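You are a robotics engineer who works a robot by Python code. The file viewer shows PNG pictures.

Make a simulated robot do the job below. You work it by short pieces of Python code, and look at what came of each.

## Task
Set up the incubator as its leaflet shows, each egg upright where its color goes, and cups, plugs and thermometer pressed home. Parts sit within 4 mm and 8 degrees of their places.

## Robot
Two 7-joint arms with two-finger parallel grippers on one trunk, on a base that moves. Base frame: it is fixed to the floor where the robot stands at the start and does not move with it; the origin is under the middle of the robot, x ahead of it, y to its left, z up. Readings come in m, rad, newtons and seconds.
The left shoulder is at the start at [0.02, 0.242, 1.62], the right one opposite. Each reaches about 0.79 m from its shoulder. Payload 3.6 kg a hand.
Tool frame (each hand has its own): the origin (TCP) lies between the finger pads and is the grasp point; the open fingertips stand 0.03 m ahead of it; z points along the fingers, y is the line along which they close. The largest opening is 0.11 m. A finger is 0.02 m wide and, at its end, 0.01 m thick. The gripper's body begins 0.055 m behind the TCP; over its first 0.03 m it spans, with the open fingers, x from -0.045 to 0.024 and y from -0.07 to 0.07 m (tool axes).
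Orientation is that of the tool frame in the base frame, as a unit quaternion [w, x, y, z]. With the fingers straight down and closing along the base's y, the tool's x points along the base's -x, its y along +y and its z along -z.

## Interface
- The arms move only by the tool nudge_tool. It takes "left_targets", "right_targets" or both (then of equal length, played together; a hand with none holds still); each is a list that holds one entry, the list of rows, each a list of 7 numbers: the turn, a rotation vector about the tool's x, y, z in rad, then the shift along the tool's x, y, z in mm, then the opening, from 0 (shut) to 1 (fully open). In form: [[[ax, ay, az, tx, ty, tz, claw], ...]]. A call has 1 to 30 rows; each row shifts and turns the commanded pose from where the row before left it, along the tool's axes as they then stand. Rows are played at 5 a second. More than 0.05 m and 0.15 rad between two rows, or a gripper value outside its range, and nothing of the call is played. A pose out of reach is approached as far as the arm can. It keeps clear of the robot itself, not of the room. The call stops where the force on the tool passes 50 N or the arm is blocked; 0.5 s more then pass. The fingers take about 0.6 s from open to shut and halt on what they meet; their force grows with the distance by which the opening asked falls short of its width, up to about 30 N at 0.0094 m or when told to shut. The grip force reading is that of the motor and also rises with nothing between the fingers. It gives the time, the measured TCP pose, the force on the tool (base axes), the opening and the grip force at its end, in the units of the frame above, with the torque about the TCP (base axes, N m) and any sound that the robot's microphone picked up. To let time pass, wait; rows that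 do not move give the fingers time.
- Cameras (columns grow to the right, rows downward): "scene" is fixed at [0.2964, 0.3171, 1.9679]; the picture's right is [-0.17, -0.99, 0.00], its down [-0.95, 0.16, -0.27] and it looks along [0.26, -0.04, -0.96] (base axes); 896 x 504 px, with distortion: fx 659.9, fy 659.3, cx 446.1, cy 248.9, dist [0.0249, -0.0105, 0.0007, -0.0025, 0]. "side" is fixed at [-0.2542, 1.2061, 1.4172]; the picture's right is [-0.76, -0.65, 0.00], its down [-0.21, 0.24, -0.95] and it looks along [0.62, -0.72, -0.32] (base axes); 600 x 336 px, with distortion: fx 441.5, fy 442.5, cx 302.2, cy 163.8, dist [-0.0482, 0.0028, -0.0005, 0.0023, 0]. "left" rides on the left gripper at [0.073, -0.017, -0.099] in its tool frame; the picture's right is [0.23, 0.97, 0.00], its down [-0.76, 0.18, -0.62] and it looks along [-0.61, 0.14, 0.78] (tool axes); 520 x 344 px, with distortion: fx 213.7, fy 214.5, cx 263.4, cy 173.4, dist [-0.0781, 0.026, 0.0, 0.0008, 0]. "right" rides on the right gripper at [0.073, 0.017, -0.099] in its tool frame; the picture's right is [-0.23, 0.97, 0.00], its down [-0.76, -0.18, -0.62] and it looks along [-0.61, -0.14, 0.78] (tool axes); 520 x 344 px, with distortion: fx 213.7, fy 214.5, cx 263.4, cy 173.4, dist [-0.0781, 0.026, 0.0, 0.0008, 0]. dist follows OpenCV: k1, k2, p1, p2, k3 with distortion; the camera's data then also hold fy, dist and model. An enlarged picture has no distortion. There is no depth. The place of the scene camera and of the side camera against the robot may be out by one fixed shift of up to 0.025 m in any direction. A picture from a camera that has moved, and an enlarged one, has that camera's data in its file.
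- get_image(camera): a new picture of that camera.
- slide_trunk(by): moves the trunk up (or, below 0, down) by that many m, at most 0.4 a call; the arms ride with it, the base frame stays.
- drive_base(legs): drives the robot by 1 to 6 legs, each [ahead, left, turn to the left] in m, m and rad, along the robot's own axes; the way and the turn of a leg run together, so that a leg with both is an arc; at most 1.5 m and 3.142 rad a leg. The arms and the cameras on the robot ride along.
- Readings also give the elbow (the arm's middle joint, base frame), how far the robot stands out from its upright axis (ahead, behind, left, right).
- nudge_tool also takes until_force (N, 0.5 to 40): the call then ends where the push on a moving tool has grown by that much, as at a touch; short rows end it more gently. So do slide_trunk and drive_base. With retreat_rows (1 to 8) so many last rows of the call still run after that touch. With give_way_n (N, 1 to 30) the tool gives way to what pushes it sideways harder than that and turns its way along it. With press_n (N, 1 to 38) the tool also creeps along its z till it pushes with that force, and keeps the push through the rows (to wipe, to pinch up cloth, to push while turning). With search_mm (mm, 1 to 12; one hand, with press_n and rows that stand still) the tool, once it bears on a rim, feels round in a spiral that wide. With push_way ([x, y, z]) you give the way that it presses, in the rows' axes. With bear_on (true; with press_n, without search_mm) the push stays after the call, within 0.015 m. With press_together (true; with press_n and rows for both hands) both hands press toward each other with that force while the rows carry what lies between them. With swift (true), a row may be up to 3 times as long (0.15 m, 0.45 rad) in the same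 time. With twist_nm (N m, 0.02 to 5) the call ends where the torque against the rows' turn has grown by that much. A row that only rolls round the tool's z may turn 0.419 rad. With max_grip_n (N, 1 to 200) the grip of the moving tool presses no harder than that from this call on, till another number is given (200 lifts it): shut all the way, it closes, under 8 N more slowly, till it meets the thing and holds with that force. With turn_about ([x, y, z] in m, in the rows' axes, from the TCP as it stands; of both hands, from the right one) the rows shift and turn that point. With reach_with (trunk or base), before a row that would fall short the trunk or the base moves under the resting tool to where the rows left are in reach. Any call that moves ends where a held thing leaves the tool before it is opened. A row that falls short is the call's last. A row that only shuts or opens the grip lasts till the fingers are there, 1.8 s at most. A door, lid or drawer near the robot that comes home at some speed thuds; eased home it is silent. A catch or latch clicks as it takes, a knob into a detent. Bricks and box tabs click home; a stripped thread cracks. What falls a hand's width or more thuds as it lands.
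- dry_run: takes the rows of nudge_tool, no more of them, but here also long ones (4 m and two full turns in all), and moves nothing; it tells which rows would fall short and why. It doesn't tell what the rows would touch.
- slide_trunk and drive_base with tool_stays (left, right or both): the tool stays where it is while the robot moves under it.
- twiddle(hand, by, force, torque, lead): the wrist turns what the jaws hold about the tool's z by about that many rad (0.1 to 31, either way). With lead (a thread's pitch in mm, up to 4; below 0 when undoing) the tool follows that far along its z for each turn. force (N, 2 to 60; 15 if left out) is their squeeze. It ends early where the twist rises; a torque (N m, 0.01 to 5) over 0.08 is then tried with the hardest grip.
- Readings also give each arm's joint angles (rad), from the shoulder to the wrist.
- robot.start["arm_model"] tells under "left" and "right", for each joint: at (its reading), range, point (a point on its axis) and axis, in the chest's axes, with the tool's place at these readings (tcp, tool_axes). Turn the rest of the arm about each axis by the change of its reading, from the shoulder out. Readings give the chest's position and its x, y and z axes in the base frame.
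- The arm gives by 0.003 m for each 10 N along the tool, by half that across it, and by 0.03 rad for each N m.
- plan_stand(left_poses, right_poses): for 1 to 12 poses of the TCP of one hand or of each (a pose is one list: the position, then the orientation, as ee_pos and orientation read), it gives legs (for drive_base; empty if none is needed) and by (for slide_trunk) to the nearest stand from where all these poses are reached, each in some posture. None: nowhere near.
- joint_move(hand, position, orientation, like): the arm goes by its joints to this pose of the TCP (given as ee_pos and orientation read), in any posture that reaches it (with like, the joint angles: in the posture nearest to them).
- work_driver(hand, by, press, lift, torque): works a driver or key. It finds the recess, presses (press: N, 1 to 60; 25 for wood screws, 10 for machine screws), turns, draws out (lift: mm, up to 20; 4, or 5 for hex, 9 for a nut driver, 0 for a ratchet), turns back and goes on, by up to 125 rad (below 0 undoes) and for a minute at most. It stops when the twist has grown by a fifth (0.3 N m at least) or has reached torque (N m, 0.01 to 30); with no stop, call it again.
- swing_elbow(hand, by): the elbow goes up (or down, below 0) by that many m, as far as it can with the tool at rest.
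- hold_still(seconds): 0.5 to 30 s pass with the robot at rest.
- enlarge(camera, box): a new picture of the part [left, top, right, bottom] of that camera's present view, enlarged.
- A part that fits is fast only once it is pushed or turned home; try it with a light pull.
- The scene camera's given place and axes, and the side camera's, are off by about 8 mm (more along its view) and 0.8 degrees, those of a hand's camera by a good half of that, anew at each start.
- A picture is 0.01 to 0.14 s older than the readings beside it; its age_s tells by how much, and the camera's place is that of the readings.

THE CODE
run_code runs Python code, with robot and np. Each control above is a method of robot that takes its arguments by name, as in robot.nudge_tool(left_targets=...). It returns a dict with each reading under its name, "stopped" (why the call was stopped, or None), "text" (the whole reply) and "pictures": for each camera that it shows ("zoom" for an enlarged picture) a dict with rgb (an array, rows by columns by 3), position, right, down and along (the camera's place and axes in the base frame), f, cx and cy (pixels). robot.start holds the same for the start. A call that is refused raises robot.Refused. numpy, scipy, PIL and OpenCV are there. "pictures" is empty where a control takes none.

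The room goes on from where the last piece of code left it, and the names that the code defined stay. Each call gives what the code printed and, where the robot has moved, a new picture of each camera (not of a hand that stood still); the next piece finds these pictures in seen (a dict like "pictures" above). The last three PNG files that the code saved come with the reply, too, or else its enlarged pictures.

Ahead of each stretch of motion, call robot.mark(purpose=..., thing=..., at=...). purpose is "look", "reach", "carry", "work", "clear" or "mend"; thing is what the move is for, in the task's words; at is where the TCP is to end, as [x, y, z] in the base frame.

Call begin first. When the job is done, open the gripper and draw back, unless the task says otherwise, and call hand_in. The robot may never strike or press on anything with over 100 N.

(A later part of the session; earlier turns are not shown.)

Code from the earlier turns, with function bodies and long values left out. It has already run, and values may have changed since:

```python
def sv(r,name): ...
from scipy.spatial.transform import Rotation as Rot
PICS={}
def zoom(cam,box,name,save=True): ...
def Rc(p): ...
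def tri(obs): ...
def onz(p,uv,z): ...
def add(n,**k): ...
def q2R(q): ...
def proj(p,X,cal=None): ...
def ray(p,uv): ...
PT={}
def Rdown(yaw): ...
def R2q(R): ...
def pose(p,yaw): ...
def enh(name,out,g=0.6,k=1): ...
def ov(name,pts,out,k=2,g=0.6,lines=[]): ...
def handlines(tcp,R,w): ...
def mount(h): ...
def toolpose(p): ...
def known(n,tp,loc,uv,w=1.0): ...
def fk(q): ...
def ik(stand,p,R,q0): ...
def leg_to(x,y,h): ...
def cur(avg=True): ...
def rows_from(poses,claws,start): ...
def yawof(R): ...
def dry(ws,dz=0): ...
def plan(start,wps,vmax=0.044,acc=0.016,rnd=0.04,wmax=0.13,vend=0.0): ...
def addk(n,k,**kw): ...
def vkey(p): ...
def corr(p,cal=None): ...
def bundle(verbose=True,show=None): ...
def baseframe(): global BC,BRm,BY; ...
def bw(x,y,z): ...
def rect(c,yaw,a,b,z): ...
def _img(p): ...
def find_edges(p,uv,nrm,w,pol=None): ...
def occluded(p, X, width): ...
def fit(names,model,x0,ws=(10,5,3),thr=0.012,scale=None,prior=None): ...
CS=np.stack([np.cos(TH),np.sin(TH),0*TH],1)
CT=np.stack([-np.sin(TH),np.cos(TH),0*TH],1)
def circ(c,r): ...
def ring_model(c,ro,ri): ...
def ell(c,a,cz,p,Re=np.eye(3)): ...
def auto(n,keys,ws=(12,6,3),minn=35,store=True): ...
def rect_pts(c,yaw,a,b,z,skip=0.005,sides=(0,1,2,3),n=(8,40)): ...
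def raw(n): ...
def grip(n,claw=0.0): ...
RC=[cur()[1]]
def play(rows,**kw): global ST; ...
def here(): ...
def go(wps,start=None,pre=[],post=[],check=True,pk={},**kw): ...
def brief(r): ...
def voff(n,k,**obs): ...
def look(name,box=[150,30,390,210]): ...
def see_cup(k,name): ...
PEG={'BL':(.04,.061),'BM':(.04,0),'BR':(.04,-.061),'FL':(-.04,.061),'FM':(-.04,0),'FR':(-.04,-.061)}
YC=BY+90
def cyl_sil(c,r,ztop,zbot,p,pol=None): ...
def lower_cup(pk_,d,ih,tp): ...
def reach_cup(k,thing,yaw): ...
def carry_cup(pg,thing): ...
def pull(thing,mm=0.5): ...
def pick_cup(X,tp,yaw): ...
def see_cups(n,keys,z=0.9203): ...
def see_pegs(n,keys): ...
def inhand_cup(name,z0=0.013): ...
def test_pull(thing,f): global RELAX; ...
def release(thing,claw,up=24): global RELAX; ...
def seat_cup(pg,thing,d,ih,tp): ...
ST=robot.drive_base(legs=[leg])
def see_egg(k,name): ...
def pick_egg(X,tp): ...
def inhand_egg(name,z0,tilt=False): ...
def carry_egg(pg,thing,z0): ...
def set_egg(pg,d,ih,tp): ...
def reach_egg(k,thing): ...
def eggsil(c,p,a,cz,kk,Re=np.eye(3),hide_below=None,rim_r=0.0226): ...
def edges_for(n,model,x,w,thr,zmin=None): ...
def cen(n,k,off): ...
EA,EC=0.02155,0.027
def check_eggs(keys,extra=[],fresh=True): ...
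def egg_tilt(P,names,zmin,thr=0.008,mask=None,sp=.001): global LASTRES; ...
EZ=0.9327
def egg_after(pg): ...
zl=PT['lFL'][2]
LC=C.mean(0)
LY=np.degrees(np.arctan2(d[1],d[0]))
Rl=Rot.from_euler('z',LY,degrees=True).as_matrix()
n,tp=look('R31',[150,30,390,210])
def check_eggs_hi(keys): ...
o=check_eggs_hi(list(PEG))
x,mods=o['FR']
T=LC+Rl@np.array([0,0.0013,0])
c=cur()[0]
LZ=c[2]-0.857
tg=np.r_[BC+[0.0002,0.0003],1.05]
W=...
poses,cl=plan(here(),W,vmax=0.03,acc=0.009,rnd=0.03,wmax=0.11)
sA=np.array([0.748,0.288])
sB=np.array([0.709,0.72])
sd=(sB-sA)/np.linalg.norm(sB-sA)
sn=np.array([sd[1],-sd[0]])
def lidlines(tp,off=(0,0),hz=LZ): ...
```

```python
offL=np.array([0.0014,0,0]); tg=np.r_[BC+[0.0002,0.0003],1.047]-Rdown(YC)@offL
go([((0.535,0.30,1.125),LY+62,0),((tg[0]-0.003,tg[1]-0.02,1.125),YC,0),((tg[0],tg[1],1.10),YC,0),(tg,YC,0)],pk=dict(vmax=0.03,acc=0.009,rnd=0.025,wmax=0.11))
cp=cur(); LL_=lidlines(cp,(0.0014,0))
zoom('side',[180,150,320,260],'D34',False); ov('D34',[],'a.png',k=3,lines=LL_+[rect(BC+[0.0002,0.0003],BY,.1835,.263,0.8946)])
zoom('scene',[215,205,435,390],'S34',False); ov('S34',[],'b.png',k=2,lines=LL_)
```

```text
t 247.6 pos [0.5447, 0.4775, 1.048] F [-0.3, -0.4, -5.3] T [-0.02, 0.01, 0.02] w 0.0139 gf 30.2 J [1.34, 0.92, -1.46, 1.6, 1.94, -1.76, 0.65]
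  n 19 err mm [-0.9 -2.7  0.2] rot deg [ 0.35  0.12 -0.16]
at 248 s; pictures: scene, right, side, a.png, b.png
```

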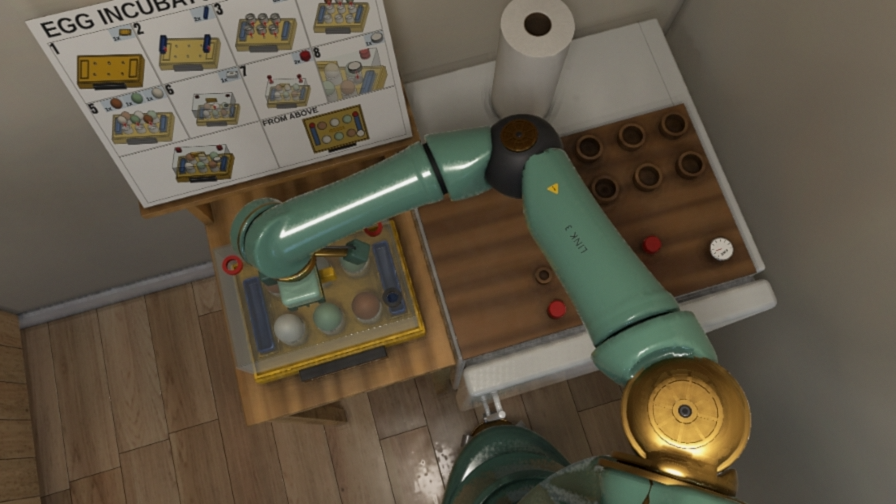

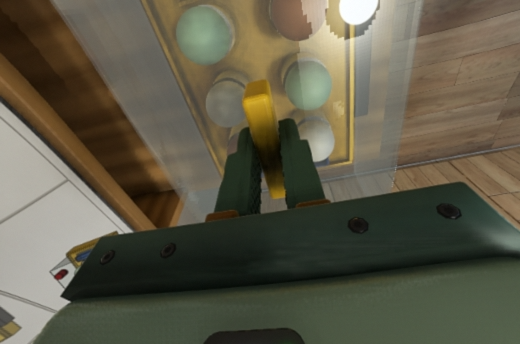

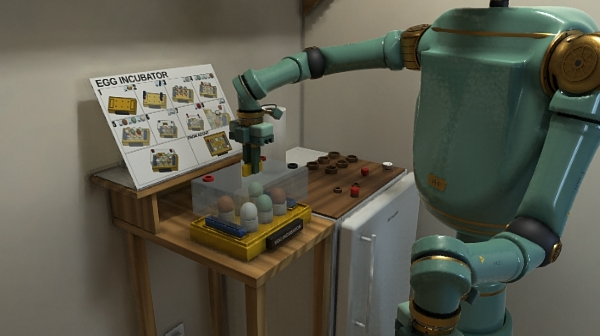

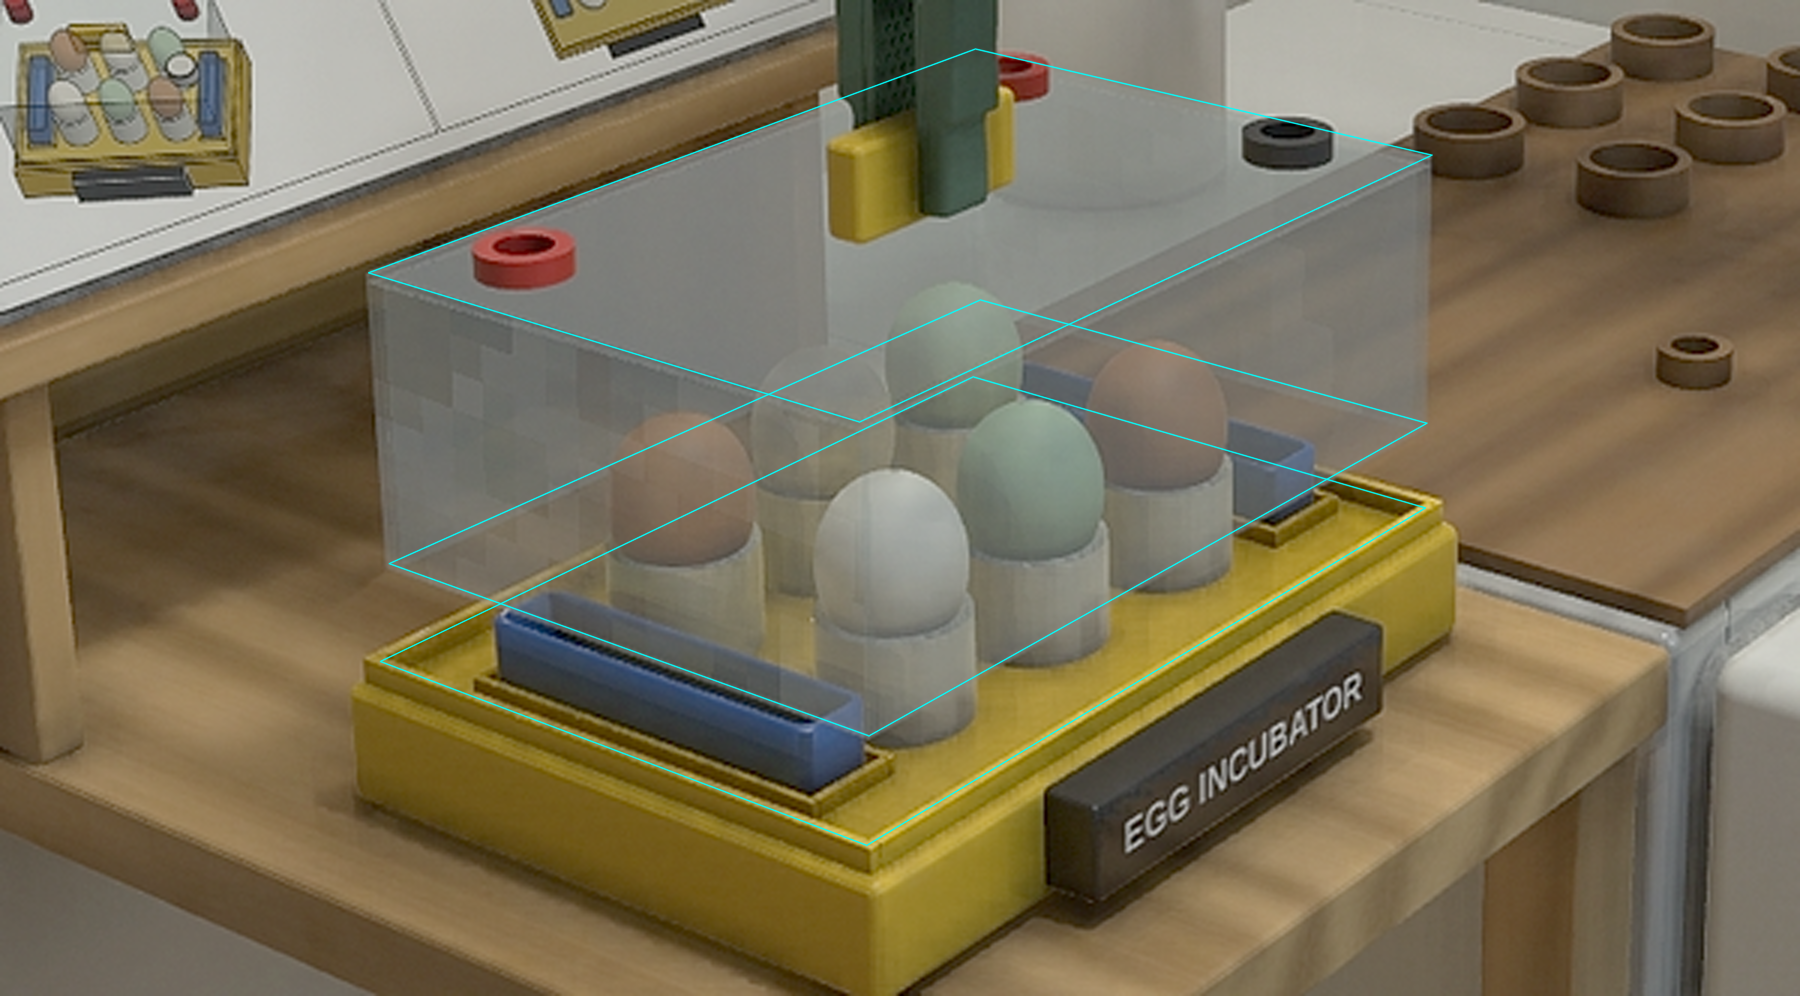

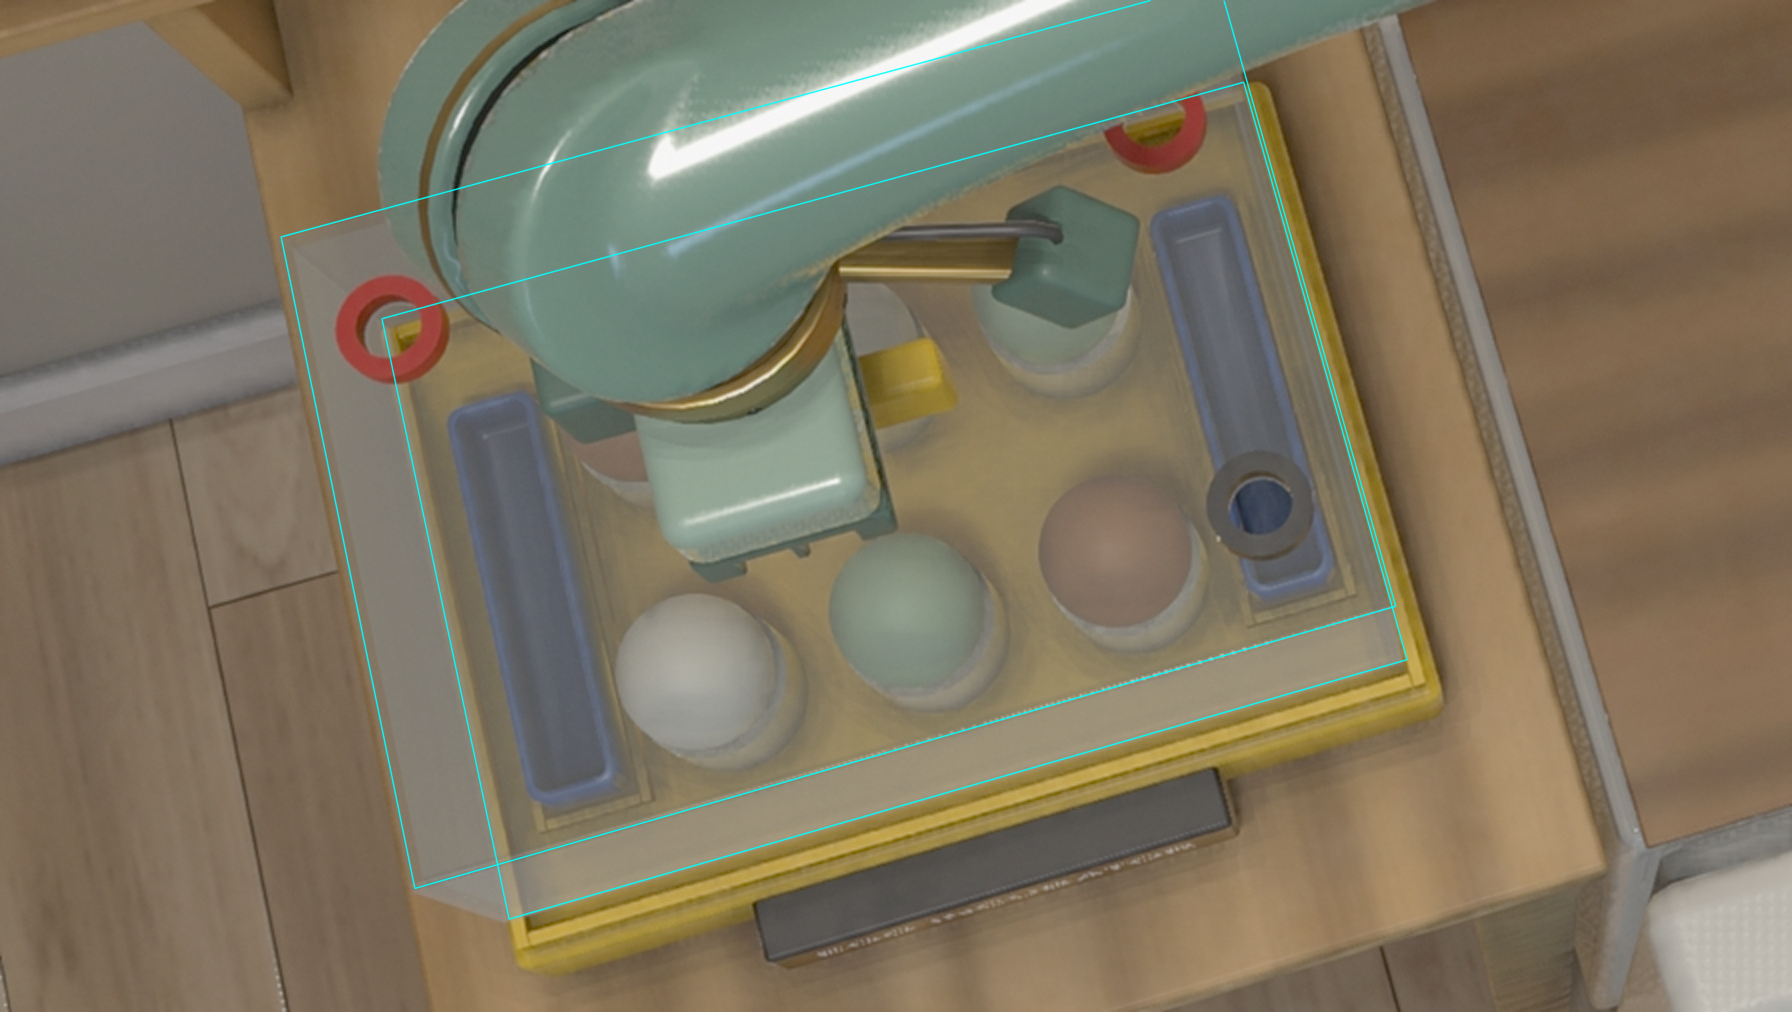

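```python
def ring2(c,ro,ri): 
    a,ao,_=ring_model(c,ro,ri); return a,ao,None
RR={}
for k in('rr1','rr2','br'):
    x,q=fit(['S0lid','D0lid'],lambda x,p:ring2(x[:3],x[3],x[4]),[*PT[k],0.0135,0.0078],ws=(3,2,2)); RR[k]=x; print(k,((x[:3]-LC)@Rl*1000).round(1),(x[3:]*1000).round(2),q)
LOC={k:(RR[k][:3]-LC)@Rl for k in RR}
t,R=cp; obs={}
for k in RR:
    l=LOC[k]; P=t+R@np.array([-l[0]+0.0014,l[1],LZ-0.088-l[2]])
    x,q=fit(['S34','D34'],lambda x,p:ring2(x[:3],RR[k][3],RR[k][4]),P,ws=(4,3,2)); obs[k]=x; print(k,x.round(4),((x-P)*1000).round(1),q)
A=np.array([LOC[k] for k in RR]);B=np.array([obs[k] for k in RR])
Rf,_=Rot.align_vectors(B-B.mean(0),A-A.mean(0)); ctop=B.mean(0)-Rf.apply(A.mean(0)); cbot=ctop+Rf.apply([0,0,-0.088]); e=Rf.as_euler('zyx',degrees=True)
print('lid',ctop.round(4),cbot.round(4),e.round(2),'base',BC.round(4),BY)
```

```text
rr1 [-103.6  -55.1    8.8] [13.9  8.3] (288, 300, 0.07)
rr2 [104.8 -54.5   8.6] [13.84  8.49] (292, 296, 0.22)
br [-104.5   55.2    8.9] [14.1   8.11] (326, 339, 0.26)
rr1 [0.6105 0.3809 1.0191] [-0.3  0.5 -1. ] (165, 174, 0.25)
rr2 [0.5874 0.5878 1.0212] [ 0.2  0.3 -0. ] (298, 305, 0.24)
br [0.5007 0.3685 1.0194] [-0.5  1.3 -0.9] (228, 259, 0.3)
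lid [0.5445 0.4781 1.0115] [0.5442 0.4791 0.9235] [96.11  0.19  0.62] base [0.5453 0.4795] 6.503431857345219
at 248 s; pictures: none, as the robot has not moved
```

```python
dR=Rot.from_euler('z',BY+90,degrees=True)*Rf.inv(); dR=Rot.from_rotvec(dR.as_rotvec()*[0.8,0.8,1]).as_matrix()
t0=cp[0]; arm=dR@(t0-cbot); Rn=dR@RC[0]
def at(zb): return np.r_[BC+[0.0001,0.0004],zb]+arm
print(at(0.9235)-t0,np.degrees(Rot.from_matrix(dR).as_rotvec()))
r=go([(at(0.908),Rn,0),(at(0.8855),Rn,0)],start=cp,until_force=5,pk=dict(vmax=0.005,acc=0.002,rnd=0.005))
cp=cur(); print('bottom z',cp[0][2]-LZ)
zoom('side',[180,160,320,265],'D35',False); enh('D35','a.png',k=3)
zoom('scene',[215,205,435,390],'S35',False); enh('S35','b.png',k=2)
```

```text
[ 9.06429305e-04  1.87382189e-03 -2.15229297e-05] [-0.49487826 -0.15445796  0.38928345]
t 249.8 pos [0.5463, 0.4816, 1.0205] F [-0.1, -0.4, -4.8] T [0.01, 0.01, 0.0] w 0.0139 gf 30.0 J [1.29, 0.89, -1.46, 1.55, 1.88, -1.71, 0.61]
   | stopped in row 9 (right hand): the force on the tool changed by as much as was asked; the commanded pose now lies on the row's line, as far along as the tool got
  n 10 err mm [ 1.2  0.7 10.7] rot deg [ 0.12 -0.13 -0.02]
bottom z 0.8966993904129072
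at 250 s; pictures: scene, right, side, a.png, b.png
```

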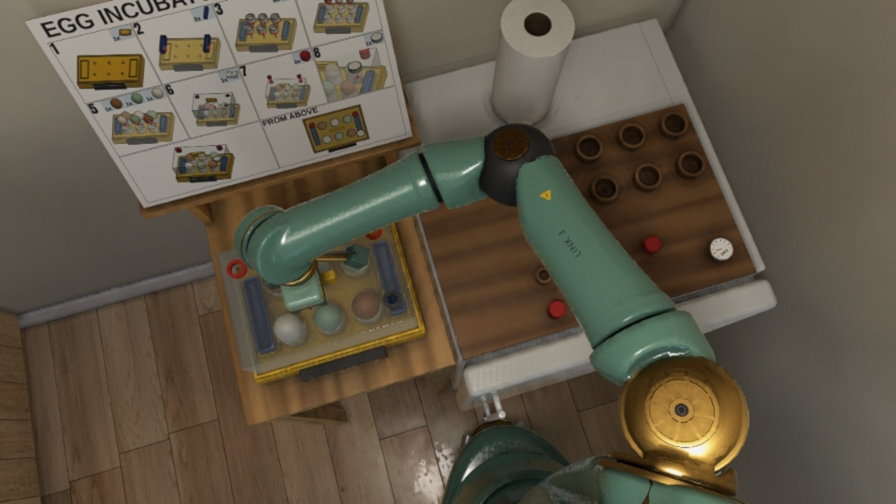

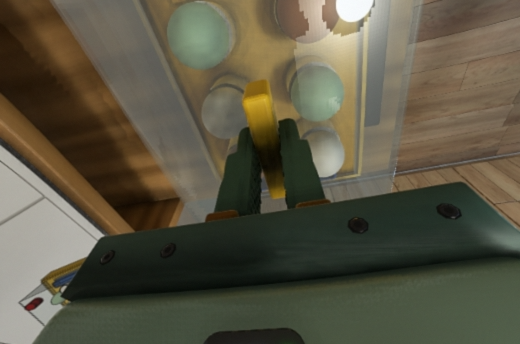

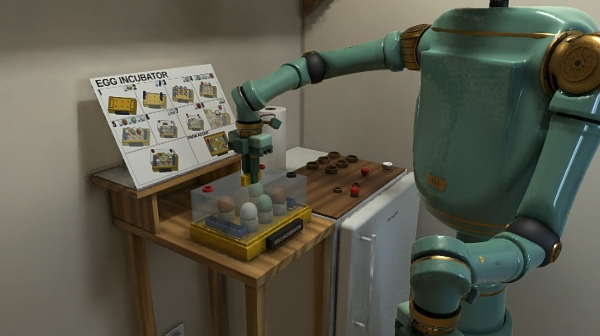

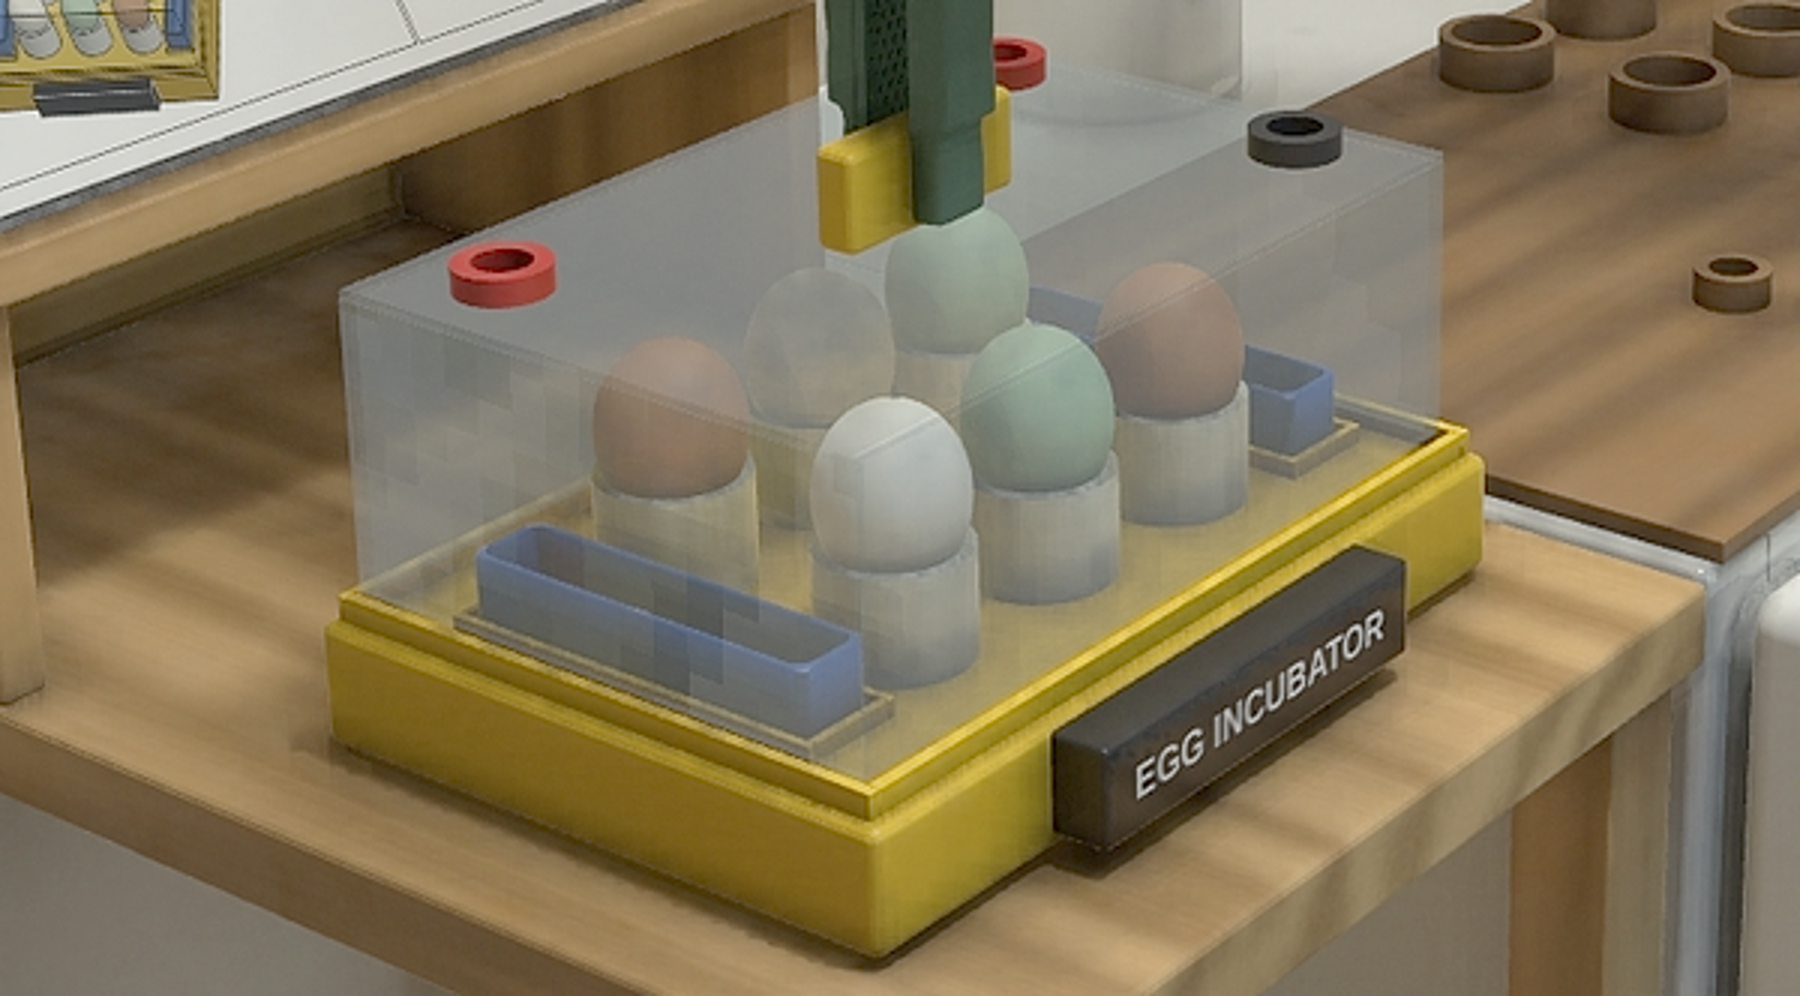

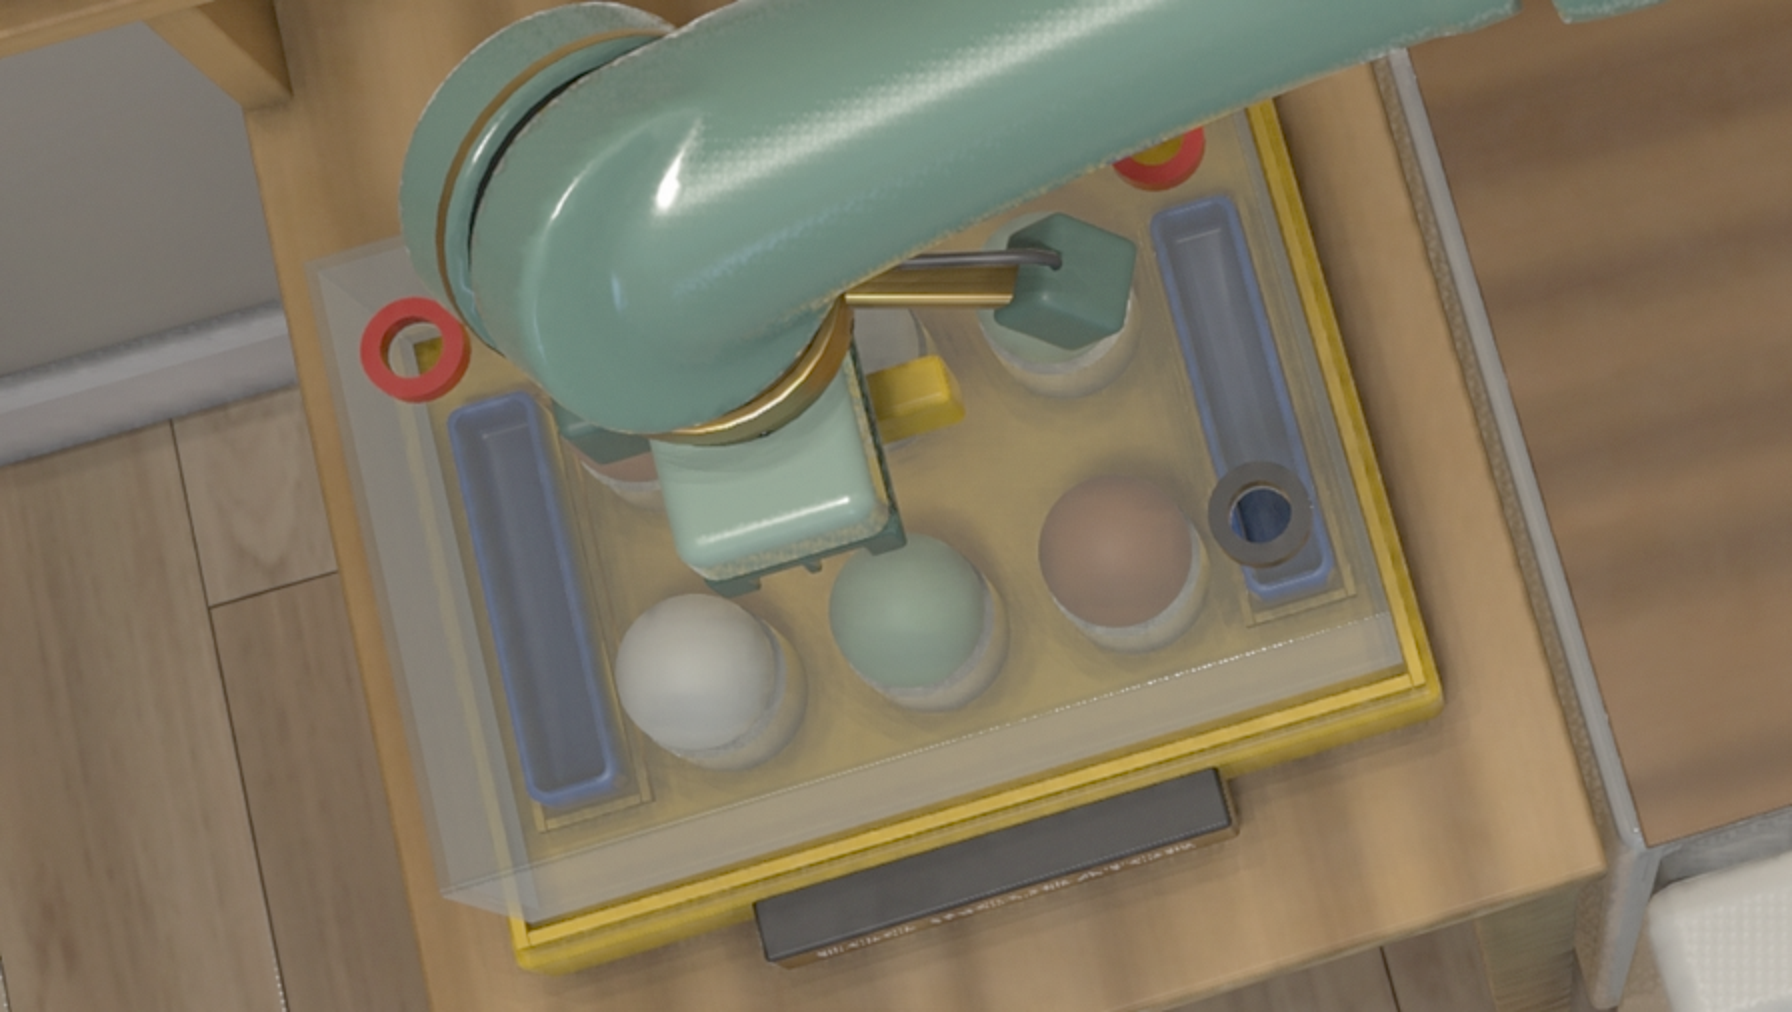

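```python
def lidpose(names,guess_top,guess_yaw):
    Rg=Rot.from_euler('z',guess_yaw,degrees=True); obs={}
    for k in RR:
        P=guess_top+Rg.apply(LOC[k]); x,q=fit(names,lambda x,p:ring2(x[:3],RR[k][3],RR[k][4]),P,ws=(6,3,2)); obs[k]=x; print('  ',k,x.round(4),((x-P)*1000).round(1),q)
    A=np.array([LOC[k] for k in RR]);B=np.array([obs[k] for k in RR])
    Rf,_=Rot.align_vectors(B-B.mean(0),A-A.mean(0)); ctop=B.mean(0)-Rf.apply(A.mean(0)); cbot=ctop+Rf.apply([0,0,-0.088])
    print('lid bottom in base',((cbot[:2]-BC)@BRm*1000).round(1),round(cbot[2],4),Rf.as_euler('zyx',degrees=True).round(2)); return ctop,cbot,Rf,obs
ctop,cbot,Rf,obs=lidpose(['S35','D35'],np.r_[BC+[0.001,0.001],0.9847],BY+90)
tob=lambda X:((X[:2]-BC)@BRm*1000).round(1)
p=PICS['S35']
print('lid bottom front corners',tob(onz(p,np.array((524,921))/2,cbot[2])),tob(onz(p,np.array((1404,662))/2,cbot[2])))
print('rim inner front corners',tob(onz(p,np.array((527,933))/2,0.8946)),tob(onz(p,np.array((1408,672))/2,0.8946)))
p=PICS['S1base']
print('rim inner',[tob(onz(p,np.array(uv)/2,0.8946)) for uv in[(386,320),(1256,77),(1422,665),(519,930)]])
```

```text
rr1 [0.6133 0.3833 0.9939] [ 0.4 -0.5  0.3] (133, 139, 0.17)
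   rr2 [0.5889 0.59   0.9934] [ 0.4 -0.8  0.1] (303, 311, 0.23)
   br [0.5038 0.3701 0.9933] [ 0.4 -0.2 -0.3] (266, 286, 0.22)
lid bottom in base [2.  0.2] 0.8966 [ 9.648e+01 -3.400e-01 -1.000e-02]
lid bottom front corners [-88.2 131.6] [ -88.  -130.5]
rim inner front corners [-91.5 132. ] [ -90.8 -130.9]
rim inner [array([ 91.4, 131.5]), array([  91.2, -131.2]), array([ -91.5, -130.6]), array([-91.5, 131.3])]
at 250 s; pictures: none, as the robot has not moved
```

```python
r=play([[0,0,0,0,2.1,0,0],[0,0,0,0,0,1.5,0]]+[[0,0,0,0,0,2.5,0]]*4,until_force=6)
cp=cur(); print('bottom z',cp[0][2]-LZ)
zoom('side',[180,160,320,265],'D35',False); enh('D35','a.png',k=2)
zoom('scene',[215,205,435,390],'S35',False)
ctop,cbot,Rf,obs=lidpose(['S35','D35'],np.r_[BC,cp[0][2]-LZ+0.088],BY+90)
```

```text
t 251.7 pos [0.5451, 0.4814, 1.0129] F [0.2, -1.5, -4.7] T [-0.03, -0.02, -0.03] w 0.0139 gf 30.4 J [1.27, 0.88, -1.46, 1.54, 1.87, -1.7, 0.6]
   | stopped in row 6 (right hand): the force on the tool changed by as much as was asked; the commanded pose now lies on the row's line, as far along as the tool got
bottom z 0.8899733926201865
   rr1 [0.6112 0.3839 0.986 ] [-0.7  1.1 -0.8] (137, 149, 0.19)
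   rr2 [0.5876 0.5906 0.9856] [ 0.1  0.8 -1. ] (309, 315, 0.02)
   br [0.5016 0.3711 0.9859] [-0.8  1.7 -0.9] (264, 286, 0.25)
lid bottom in base [-0.1  1.2] 0.889 [ 9.626e+01 -6.000e-02 -4.000e-02]
at 252 s; pictures: scene, right, side, a.png
```

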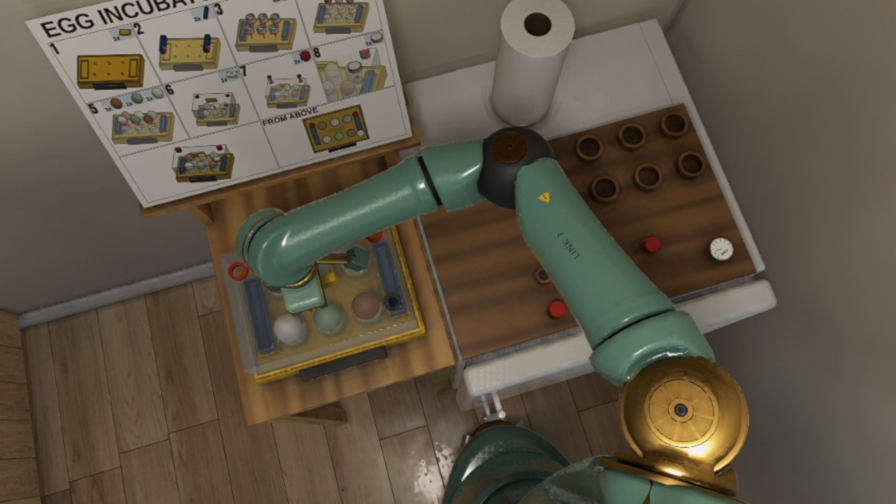

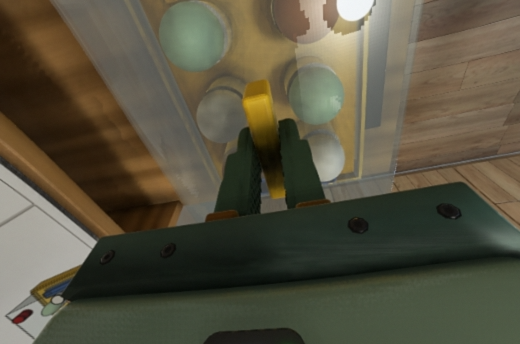

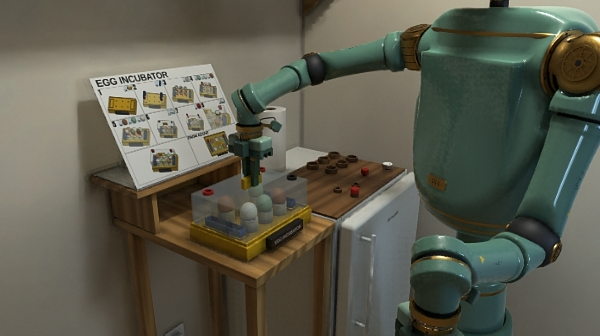

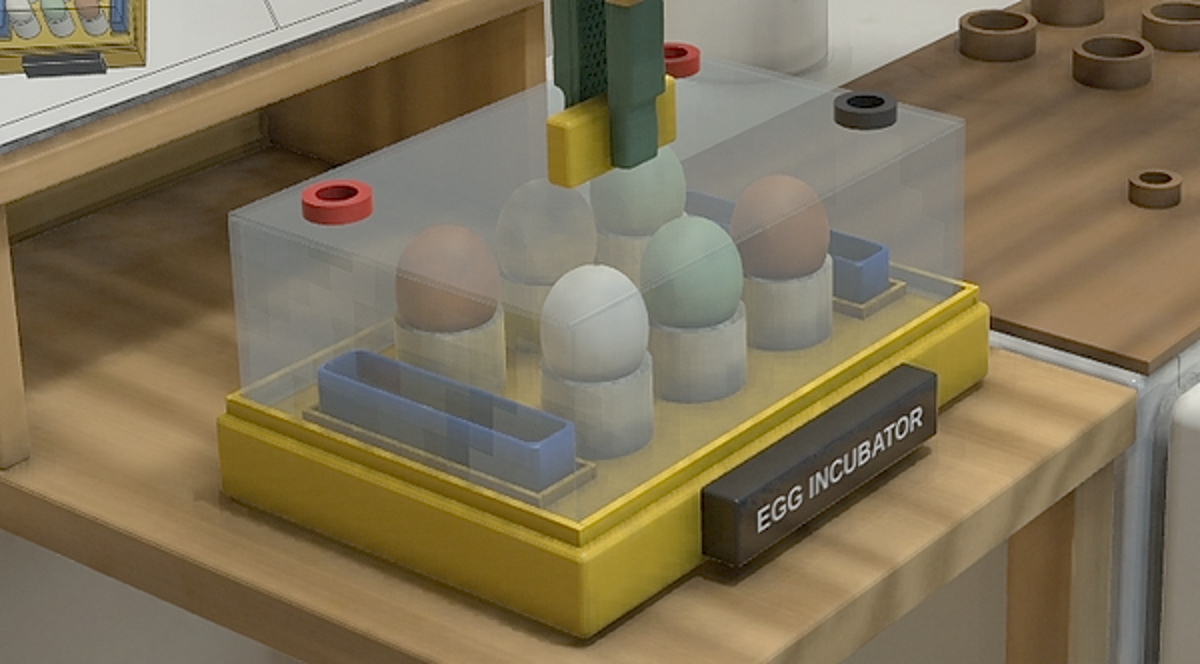

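```python
RELAX=1.4
release('lid',0.34,up=32)
zoom('side',[335,155,400,200],'D36',False); enh('D36','a.png',k=2)
zoom('side',[372,155,400,175],'D36t',False); enh('D36t','b.png',k=1)
zoom('scene',[630,225,745,275],'S36',False); zoom('scene',[520,285,600,330],'S36p',False); enh('S36','c.png',k=1)
def disc(c,r): a,ao=circ(c,r); return a,ao,None
for k,n in(('p1','S36p'),('p2','S36')):
    z=PT[k][2]; x,q=fit([n],lambda x,p:cyl_sil(x,x[2],z-0.001,z-0.014,p),[*PT[k][:2],0.0138],ws=(8,4,3)); print(k,x.round(4),PT[k].round(4),q)
x,q=fit(['S36','D36t'],lambda x,p:disc(x[:3],x[3]),[*PT['th'],0.0185],ws=(8,4,3)); print('th',x.round(4),q)
```

```text
t 253.2 pos [0.5432, 0.4823, 1.0428] F [0.2, 0.6, 0.8] T [0.01, -0.01, -0.01] w 0.0379 gf 0.0 J [1.33, 0.89, -1.45, 1.57, 1.93, -1.76, 0.64]
p1 [0.4637 0.1127 0.014 ] [0.464  0.1127 0.8831] (86, 89, 0.33)
p2 [ 0.5442 -0.0689  0.014 ] [ 0.5443 -0.0682  0.8817] (84, 90, 0.25)
th [ 0.5162 -0.18    0.8812  0.018 ] (164, 165, 0.23)
at 253 s; pictures: scene, right, side, a.png, b.png, c.png
```

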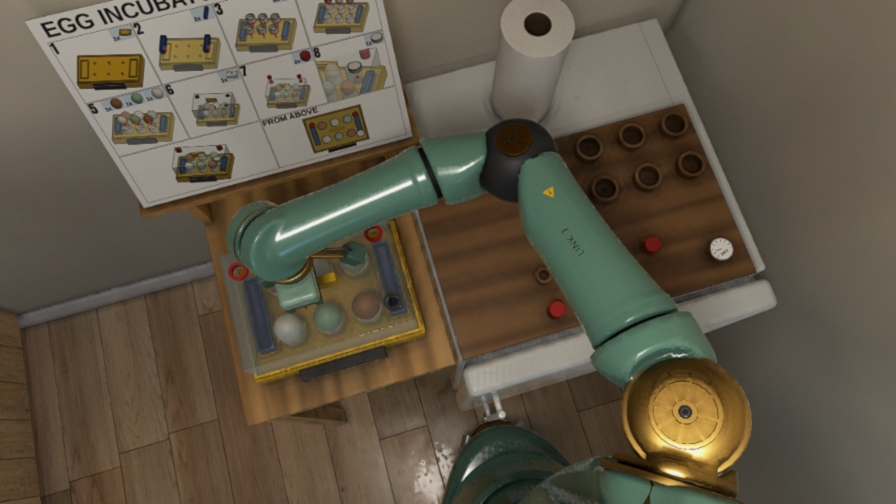

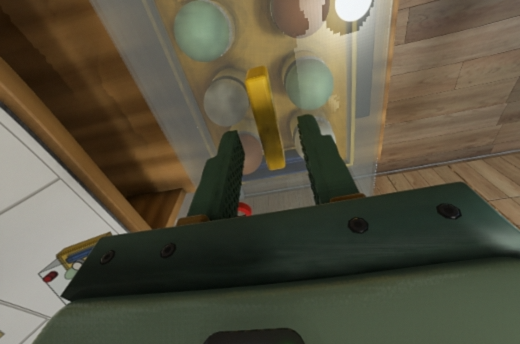

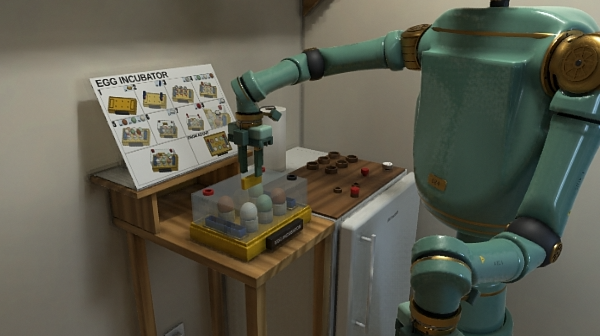

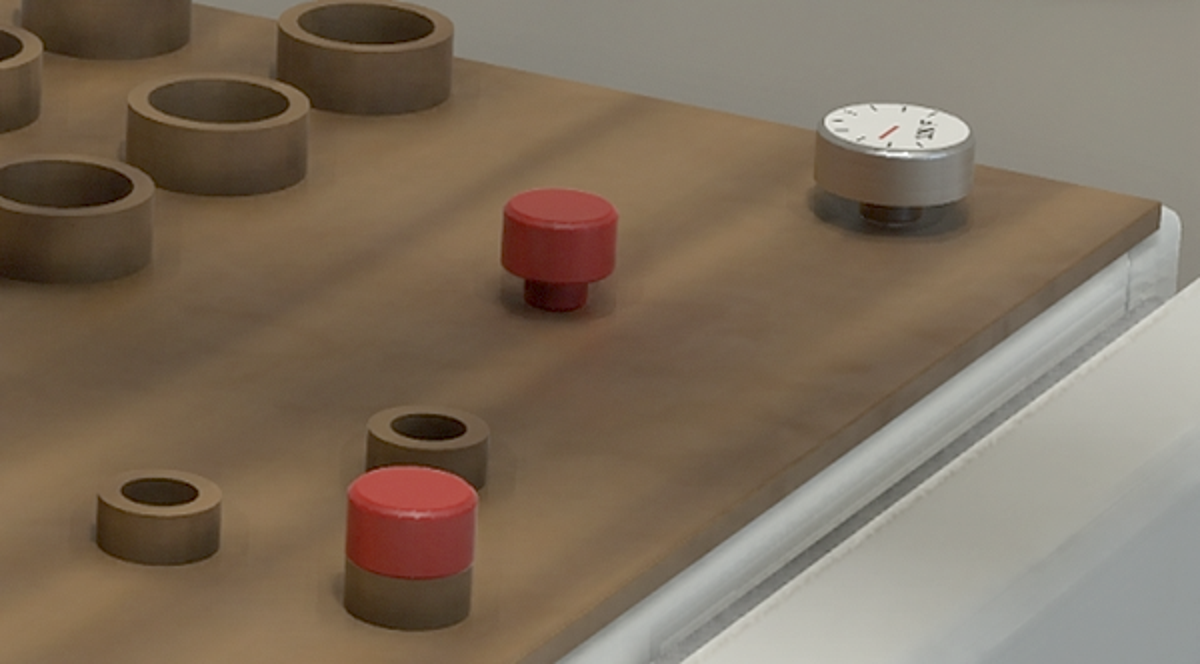

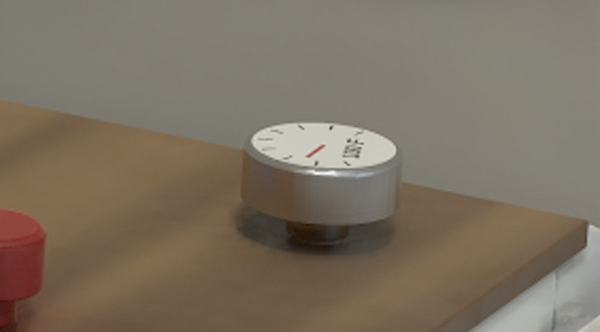

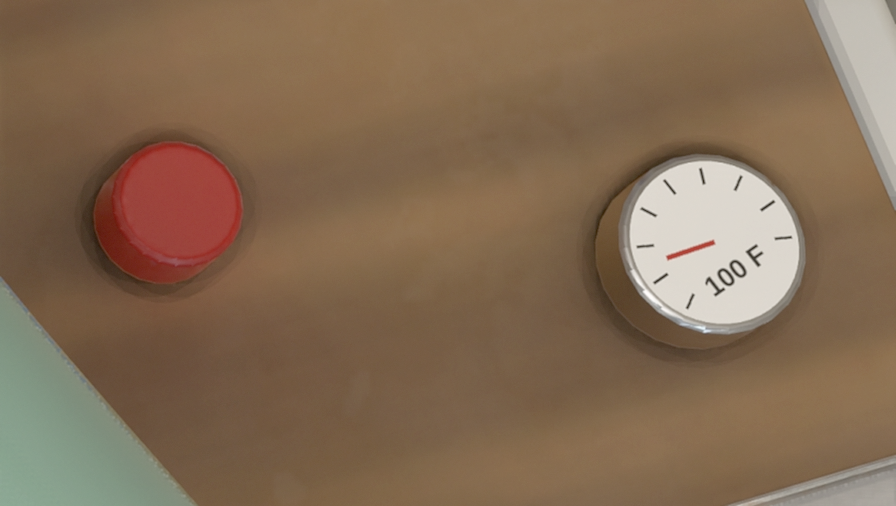

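```python
PT['p1'][:2]=[0.4637,0.1127]; PT['p2'][:2]=[0.5442,-0.0689]; PT['th']=np.array([0.5162,-0.18,0.8812])
CAP={'p1':(0.014,0.015),'p2':(0.014,0.015),'th':(0.020,0.014)}
def see_cap(k,name):
    n,tp=look(name,[195,50,345,170]); z=PT[k][2]; r_,h=CAP[k]
    x,q=fit(n,lambda x,p:cyl_sil(x,r_,z-0.0008,z-h+0.0005,p),PT[k][:2],ws=(16,8,4,3),prior=[.01,.01],thr=0.008)
    print(' see',k,((x-PT[k][:2])*1000).round(1),q); X=np.r_[x,z]
    ov(n,[],'a.png',k=2,lines=[cyl_sil(x,r_,z-0.0008,z-h+0.0005,PICS[n])[0]]); return X,tp,q
P=PT['p1']; robot.mark(purpose='reach',thing='first plug',at=[float(P[0]),float(P[1]),0.902]); c=cur()[0]
go([((c[0],c[1]-0.04,1.055),YC,0.36),((0.54,0.28,1.045),YC,0.37),((P[0]+0.012,P[1]+0.015,0.97),YC,0.37),((P[0],P[1],0.935),YC,0.37)],pk=dict(rnd=0.04))
X,tp,q=see_cap('p1','Rp1')
zoom('side',[180,160,320,265],'D37',False); zoom('scene',[215,205,435,390],'S37',False)
ctop,cbot,Rf,obs=lidpose(['S37','D37'],np.r_[BC+[0,0.001],0.9765],BY+90); RG=dict(obs)
```

```text
t 255.8 pos [0.4644, 0.111, 0.9358] F [0.3, -0.5, 0.6] T [0.02, 0.0, 0.0] w 0.04 gf 0.1 J [0.92, 1.77, -2.01, 2.39, 0.88, -0.92, 0.65]
  n 12 err mm [ 1.  -0.7  0.4] rot deg [ 0.2  -0.13  0.18]
 see p1 [0.7 0.8] (63, 82, 0.47)
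   rr1 [0.6118 0.3837 0.9859] [-0.  -0.1  0.6] (280, 286, 0.17)
   rr2 [0.5874 0.5904 0.9856] [-0.2 -0.4  0.5] (312, 319, 0.03)
   br [0.5022 0.3705 0.9859] [-0.1  0.2  0.5] (267, 286, 0.24)
lid bottom in base [0.1 0.9] 0.889 [ 9.65e+01 -3.00e-02 -2.00e-02]
at 256 s; pictures: scene, right, side, a.png
```

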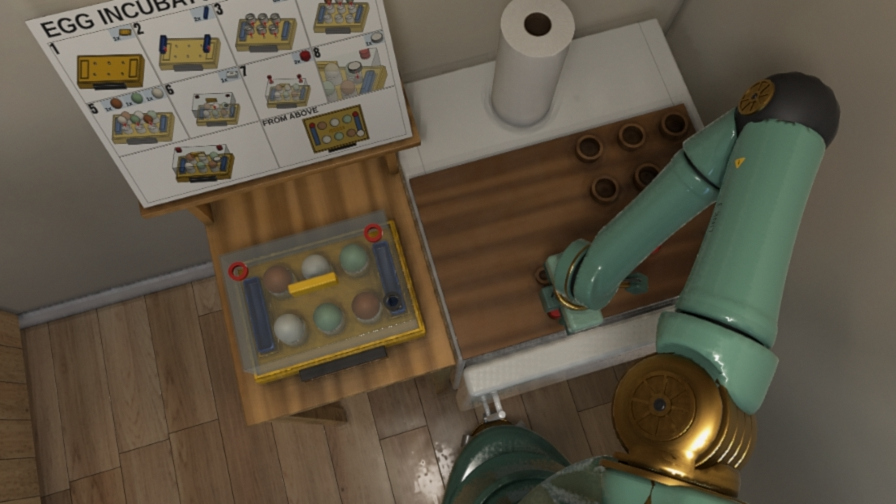

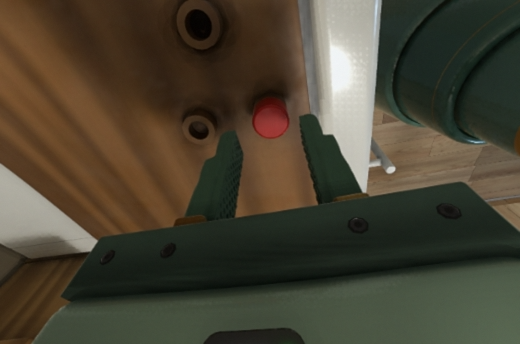

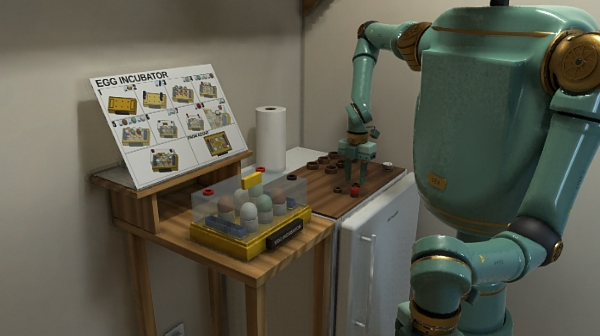

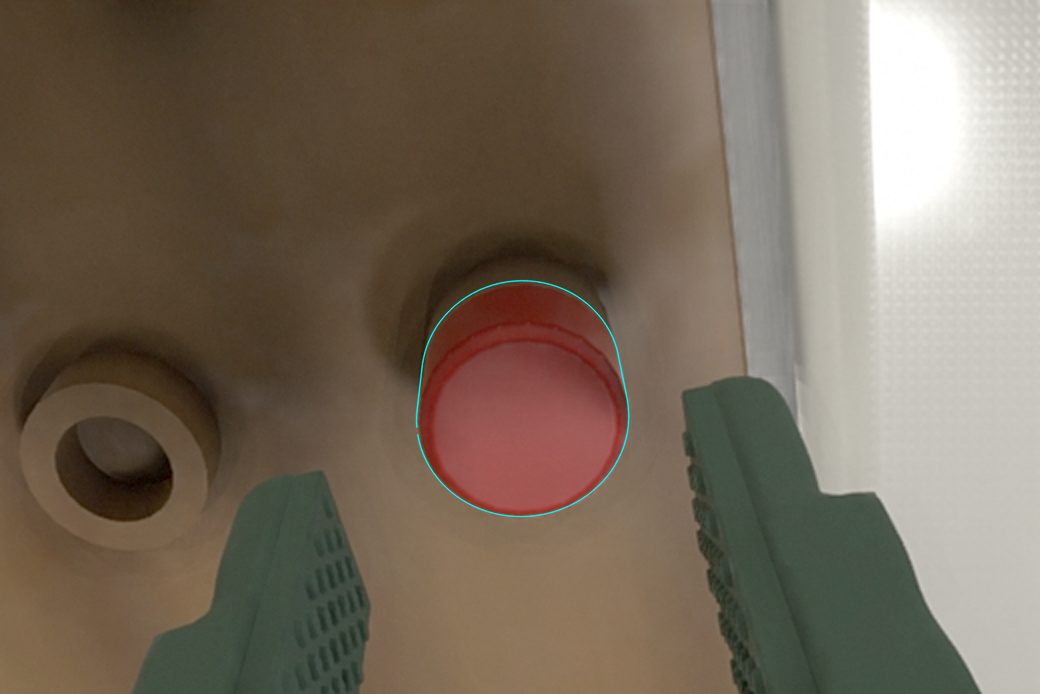

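```python
def pick_cap(k,X,tp,yaw):
    T=X+tp[1]@np.array([0,0.00045,0])
    go([((T[0],T[1],X[2]+0.036),yaw,None),((T[0],T[1],X[2]+0.019),yaw,None)],start=tp,pk=dict(vmax=0.015,acc=0.008))
    grip(200); w=ST['right_grip_width']; assert abs(w-2*CAP[k][0]+0.001)<0.003
    return cur()[0][2]-X[2]
def inhand_cap(k,name,z0):
    n,tp=look(name,[205,80,335,180]); t,R=tp; r_,h=CAP[k]
    def m(x,p):
        o,_=corr(p); hh=((o-t)@R)[:2]-x[:2]; near=(CS[:,:2]@hh)>r_
        X=np.array([x[0],x[1],0])+r_*CS; X[:,2]=np.where(near,x[2]+h-0.0005,x[2]+0.0008); f=lambda A:t+A@R.T
        return f(X),(f(X+CS*1e-4),f(X+CT*1e-4)),None
    x,q=fit(n,m,[0,-0.00045,z0],ws=(16,8,4,3),prior=[.01,.01,.0002],thr=0.007); print(' in hand',(x*1000).round(2),q)
    return x,n,tp,m(x,PICS[n])[0]
z0=pick_cap('p1',X,tp,YC); ih0,n,tp,L=inhand_cap('p1','Rx',z0); ov(n,[],'b.png',k=2,lines=[L])
G=RG['rr2']; robot.mark(purpose='carry',thing='first plug',at=[float(G[0]),float(G[1]),1.02]); c=cur()[0]
go([((c[0],c[1],0.945),YC,0),((0.535,0.19,1.02),YC,0),((0.59,0.32,1.068),YC,0),((G[0],G[1],1.068),YC,0),((G[0],G[1],1.045),YC,0)],pk=dict(rnd=0.03,acc=0.012))
ih,n,tp,L=inhand_cap('p1','Rh1',z0)
ov(n,[],'a.png',k=2,lines=[L,circ(G,0.014)[0],circ(G,0.0082)[0],circ(G-[0,0,0.009],0.014)[0]])
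zoom('side',[190,165,235,200],'D38',False); enh('D38','c.png',k=1)
```

```text
t 256.9 pos [0.4644, 0.1121, 0.9012] F [-0.1, 0.8, 0.5] T [0.02, 0.01, 0.0] w 0.04 gf 0.1 J [0.9, 1.66, -2.06, 2.29, 0.77, -0.86, 0.75]
  n 4 err mm [ 0.4 -1.  -0.5] rot deg [ 0.11 -0.13  0.14]
t 257.5 pos [0.4645, 0.1122, 0.901] F [0.2, -0.3, 0.8] T [-0.03, -0.01, -0.02] w 0.0268 gf 30.6 J [0.9, 1.66, -2.06, 2.29, 0.77, -0.86, 0.75]
 in hand [-1.68 -0.7  20.67] (48, 63, 0.28)
t 261.5 pos [0.5858, 0.5909, 1.0451] F [0.7, 0.4, -0.5] T [0.01, 0.02, 0.02] w 0.0268 gf 29.4 J [1.37, 0.48, -1.35, 0.81, 1.9, -1.81, 0.3]
  n 18 err mm [-1.5  1.  -0.1] rot deg [0.01 0.13 0.17]
 in hand [-1.42 -0.61 20.22] (55, 65, 0.26)
at 262 s; pictures: scene, right, side, b.png, a.png, c.png
```

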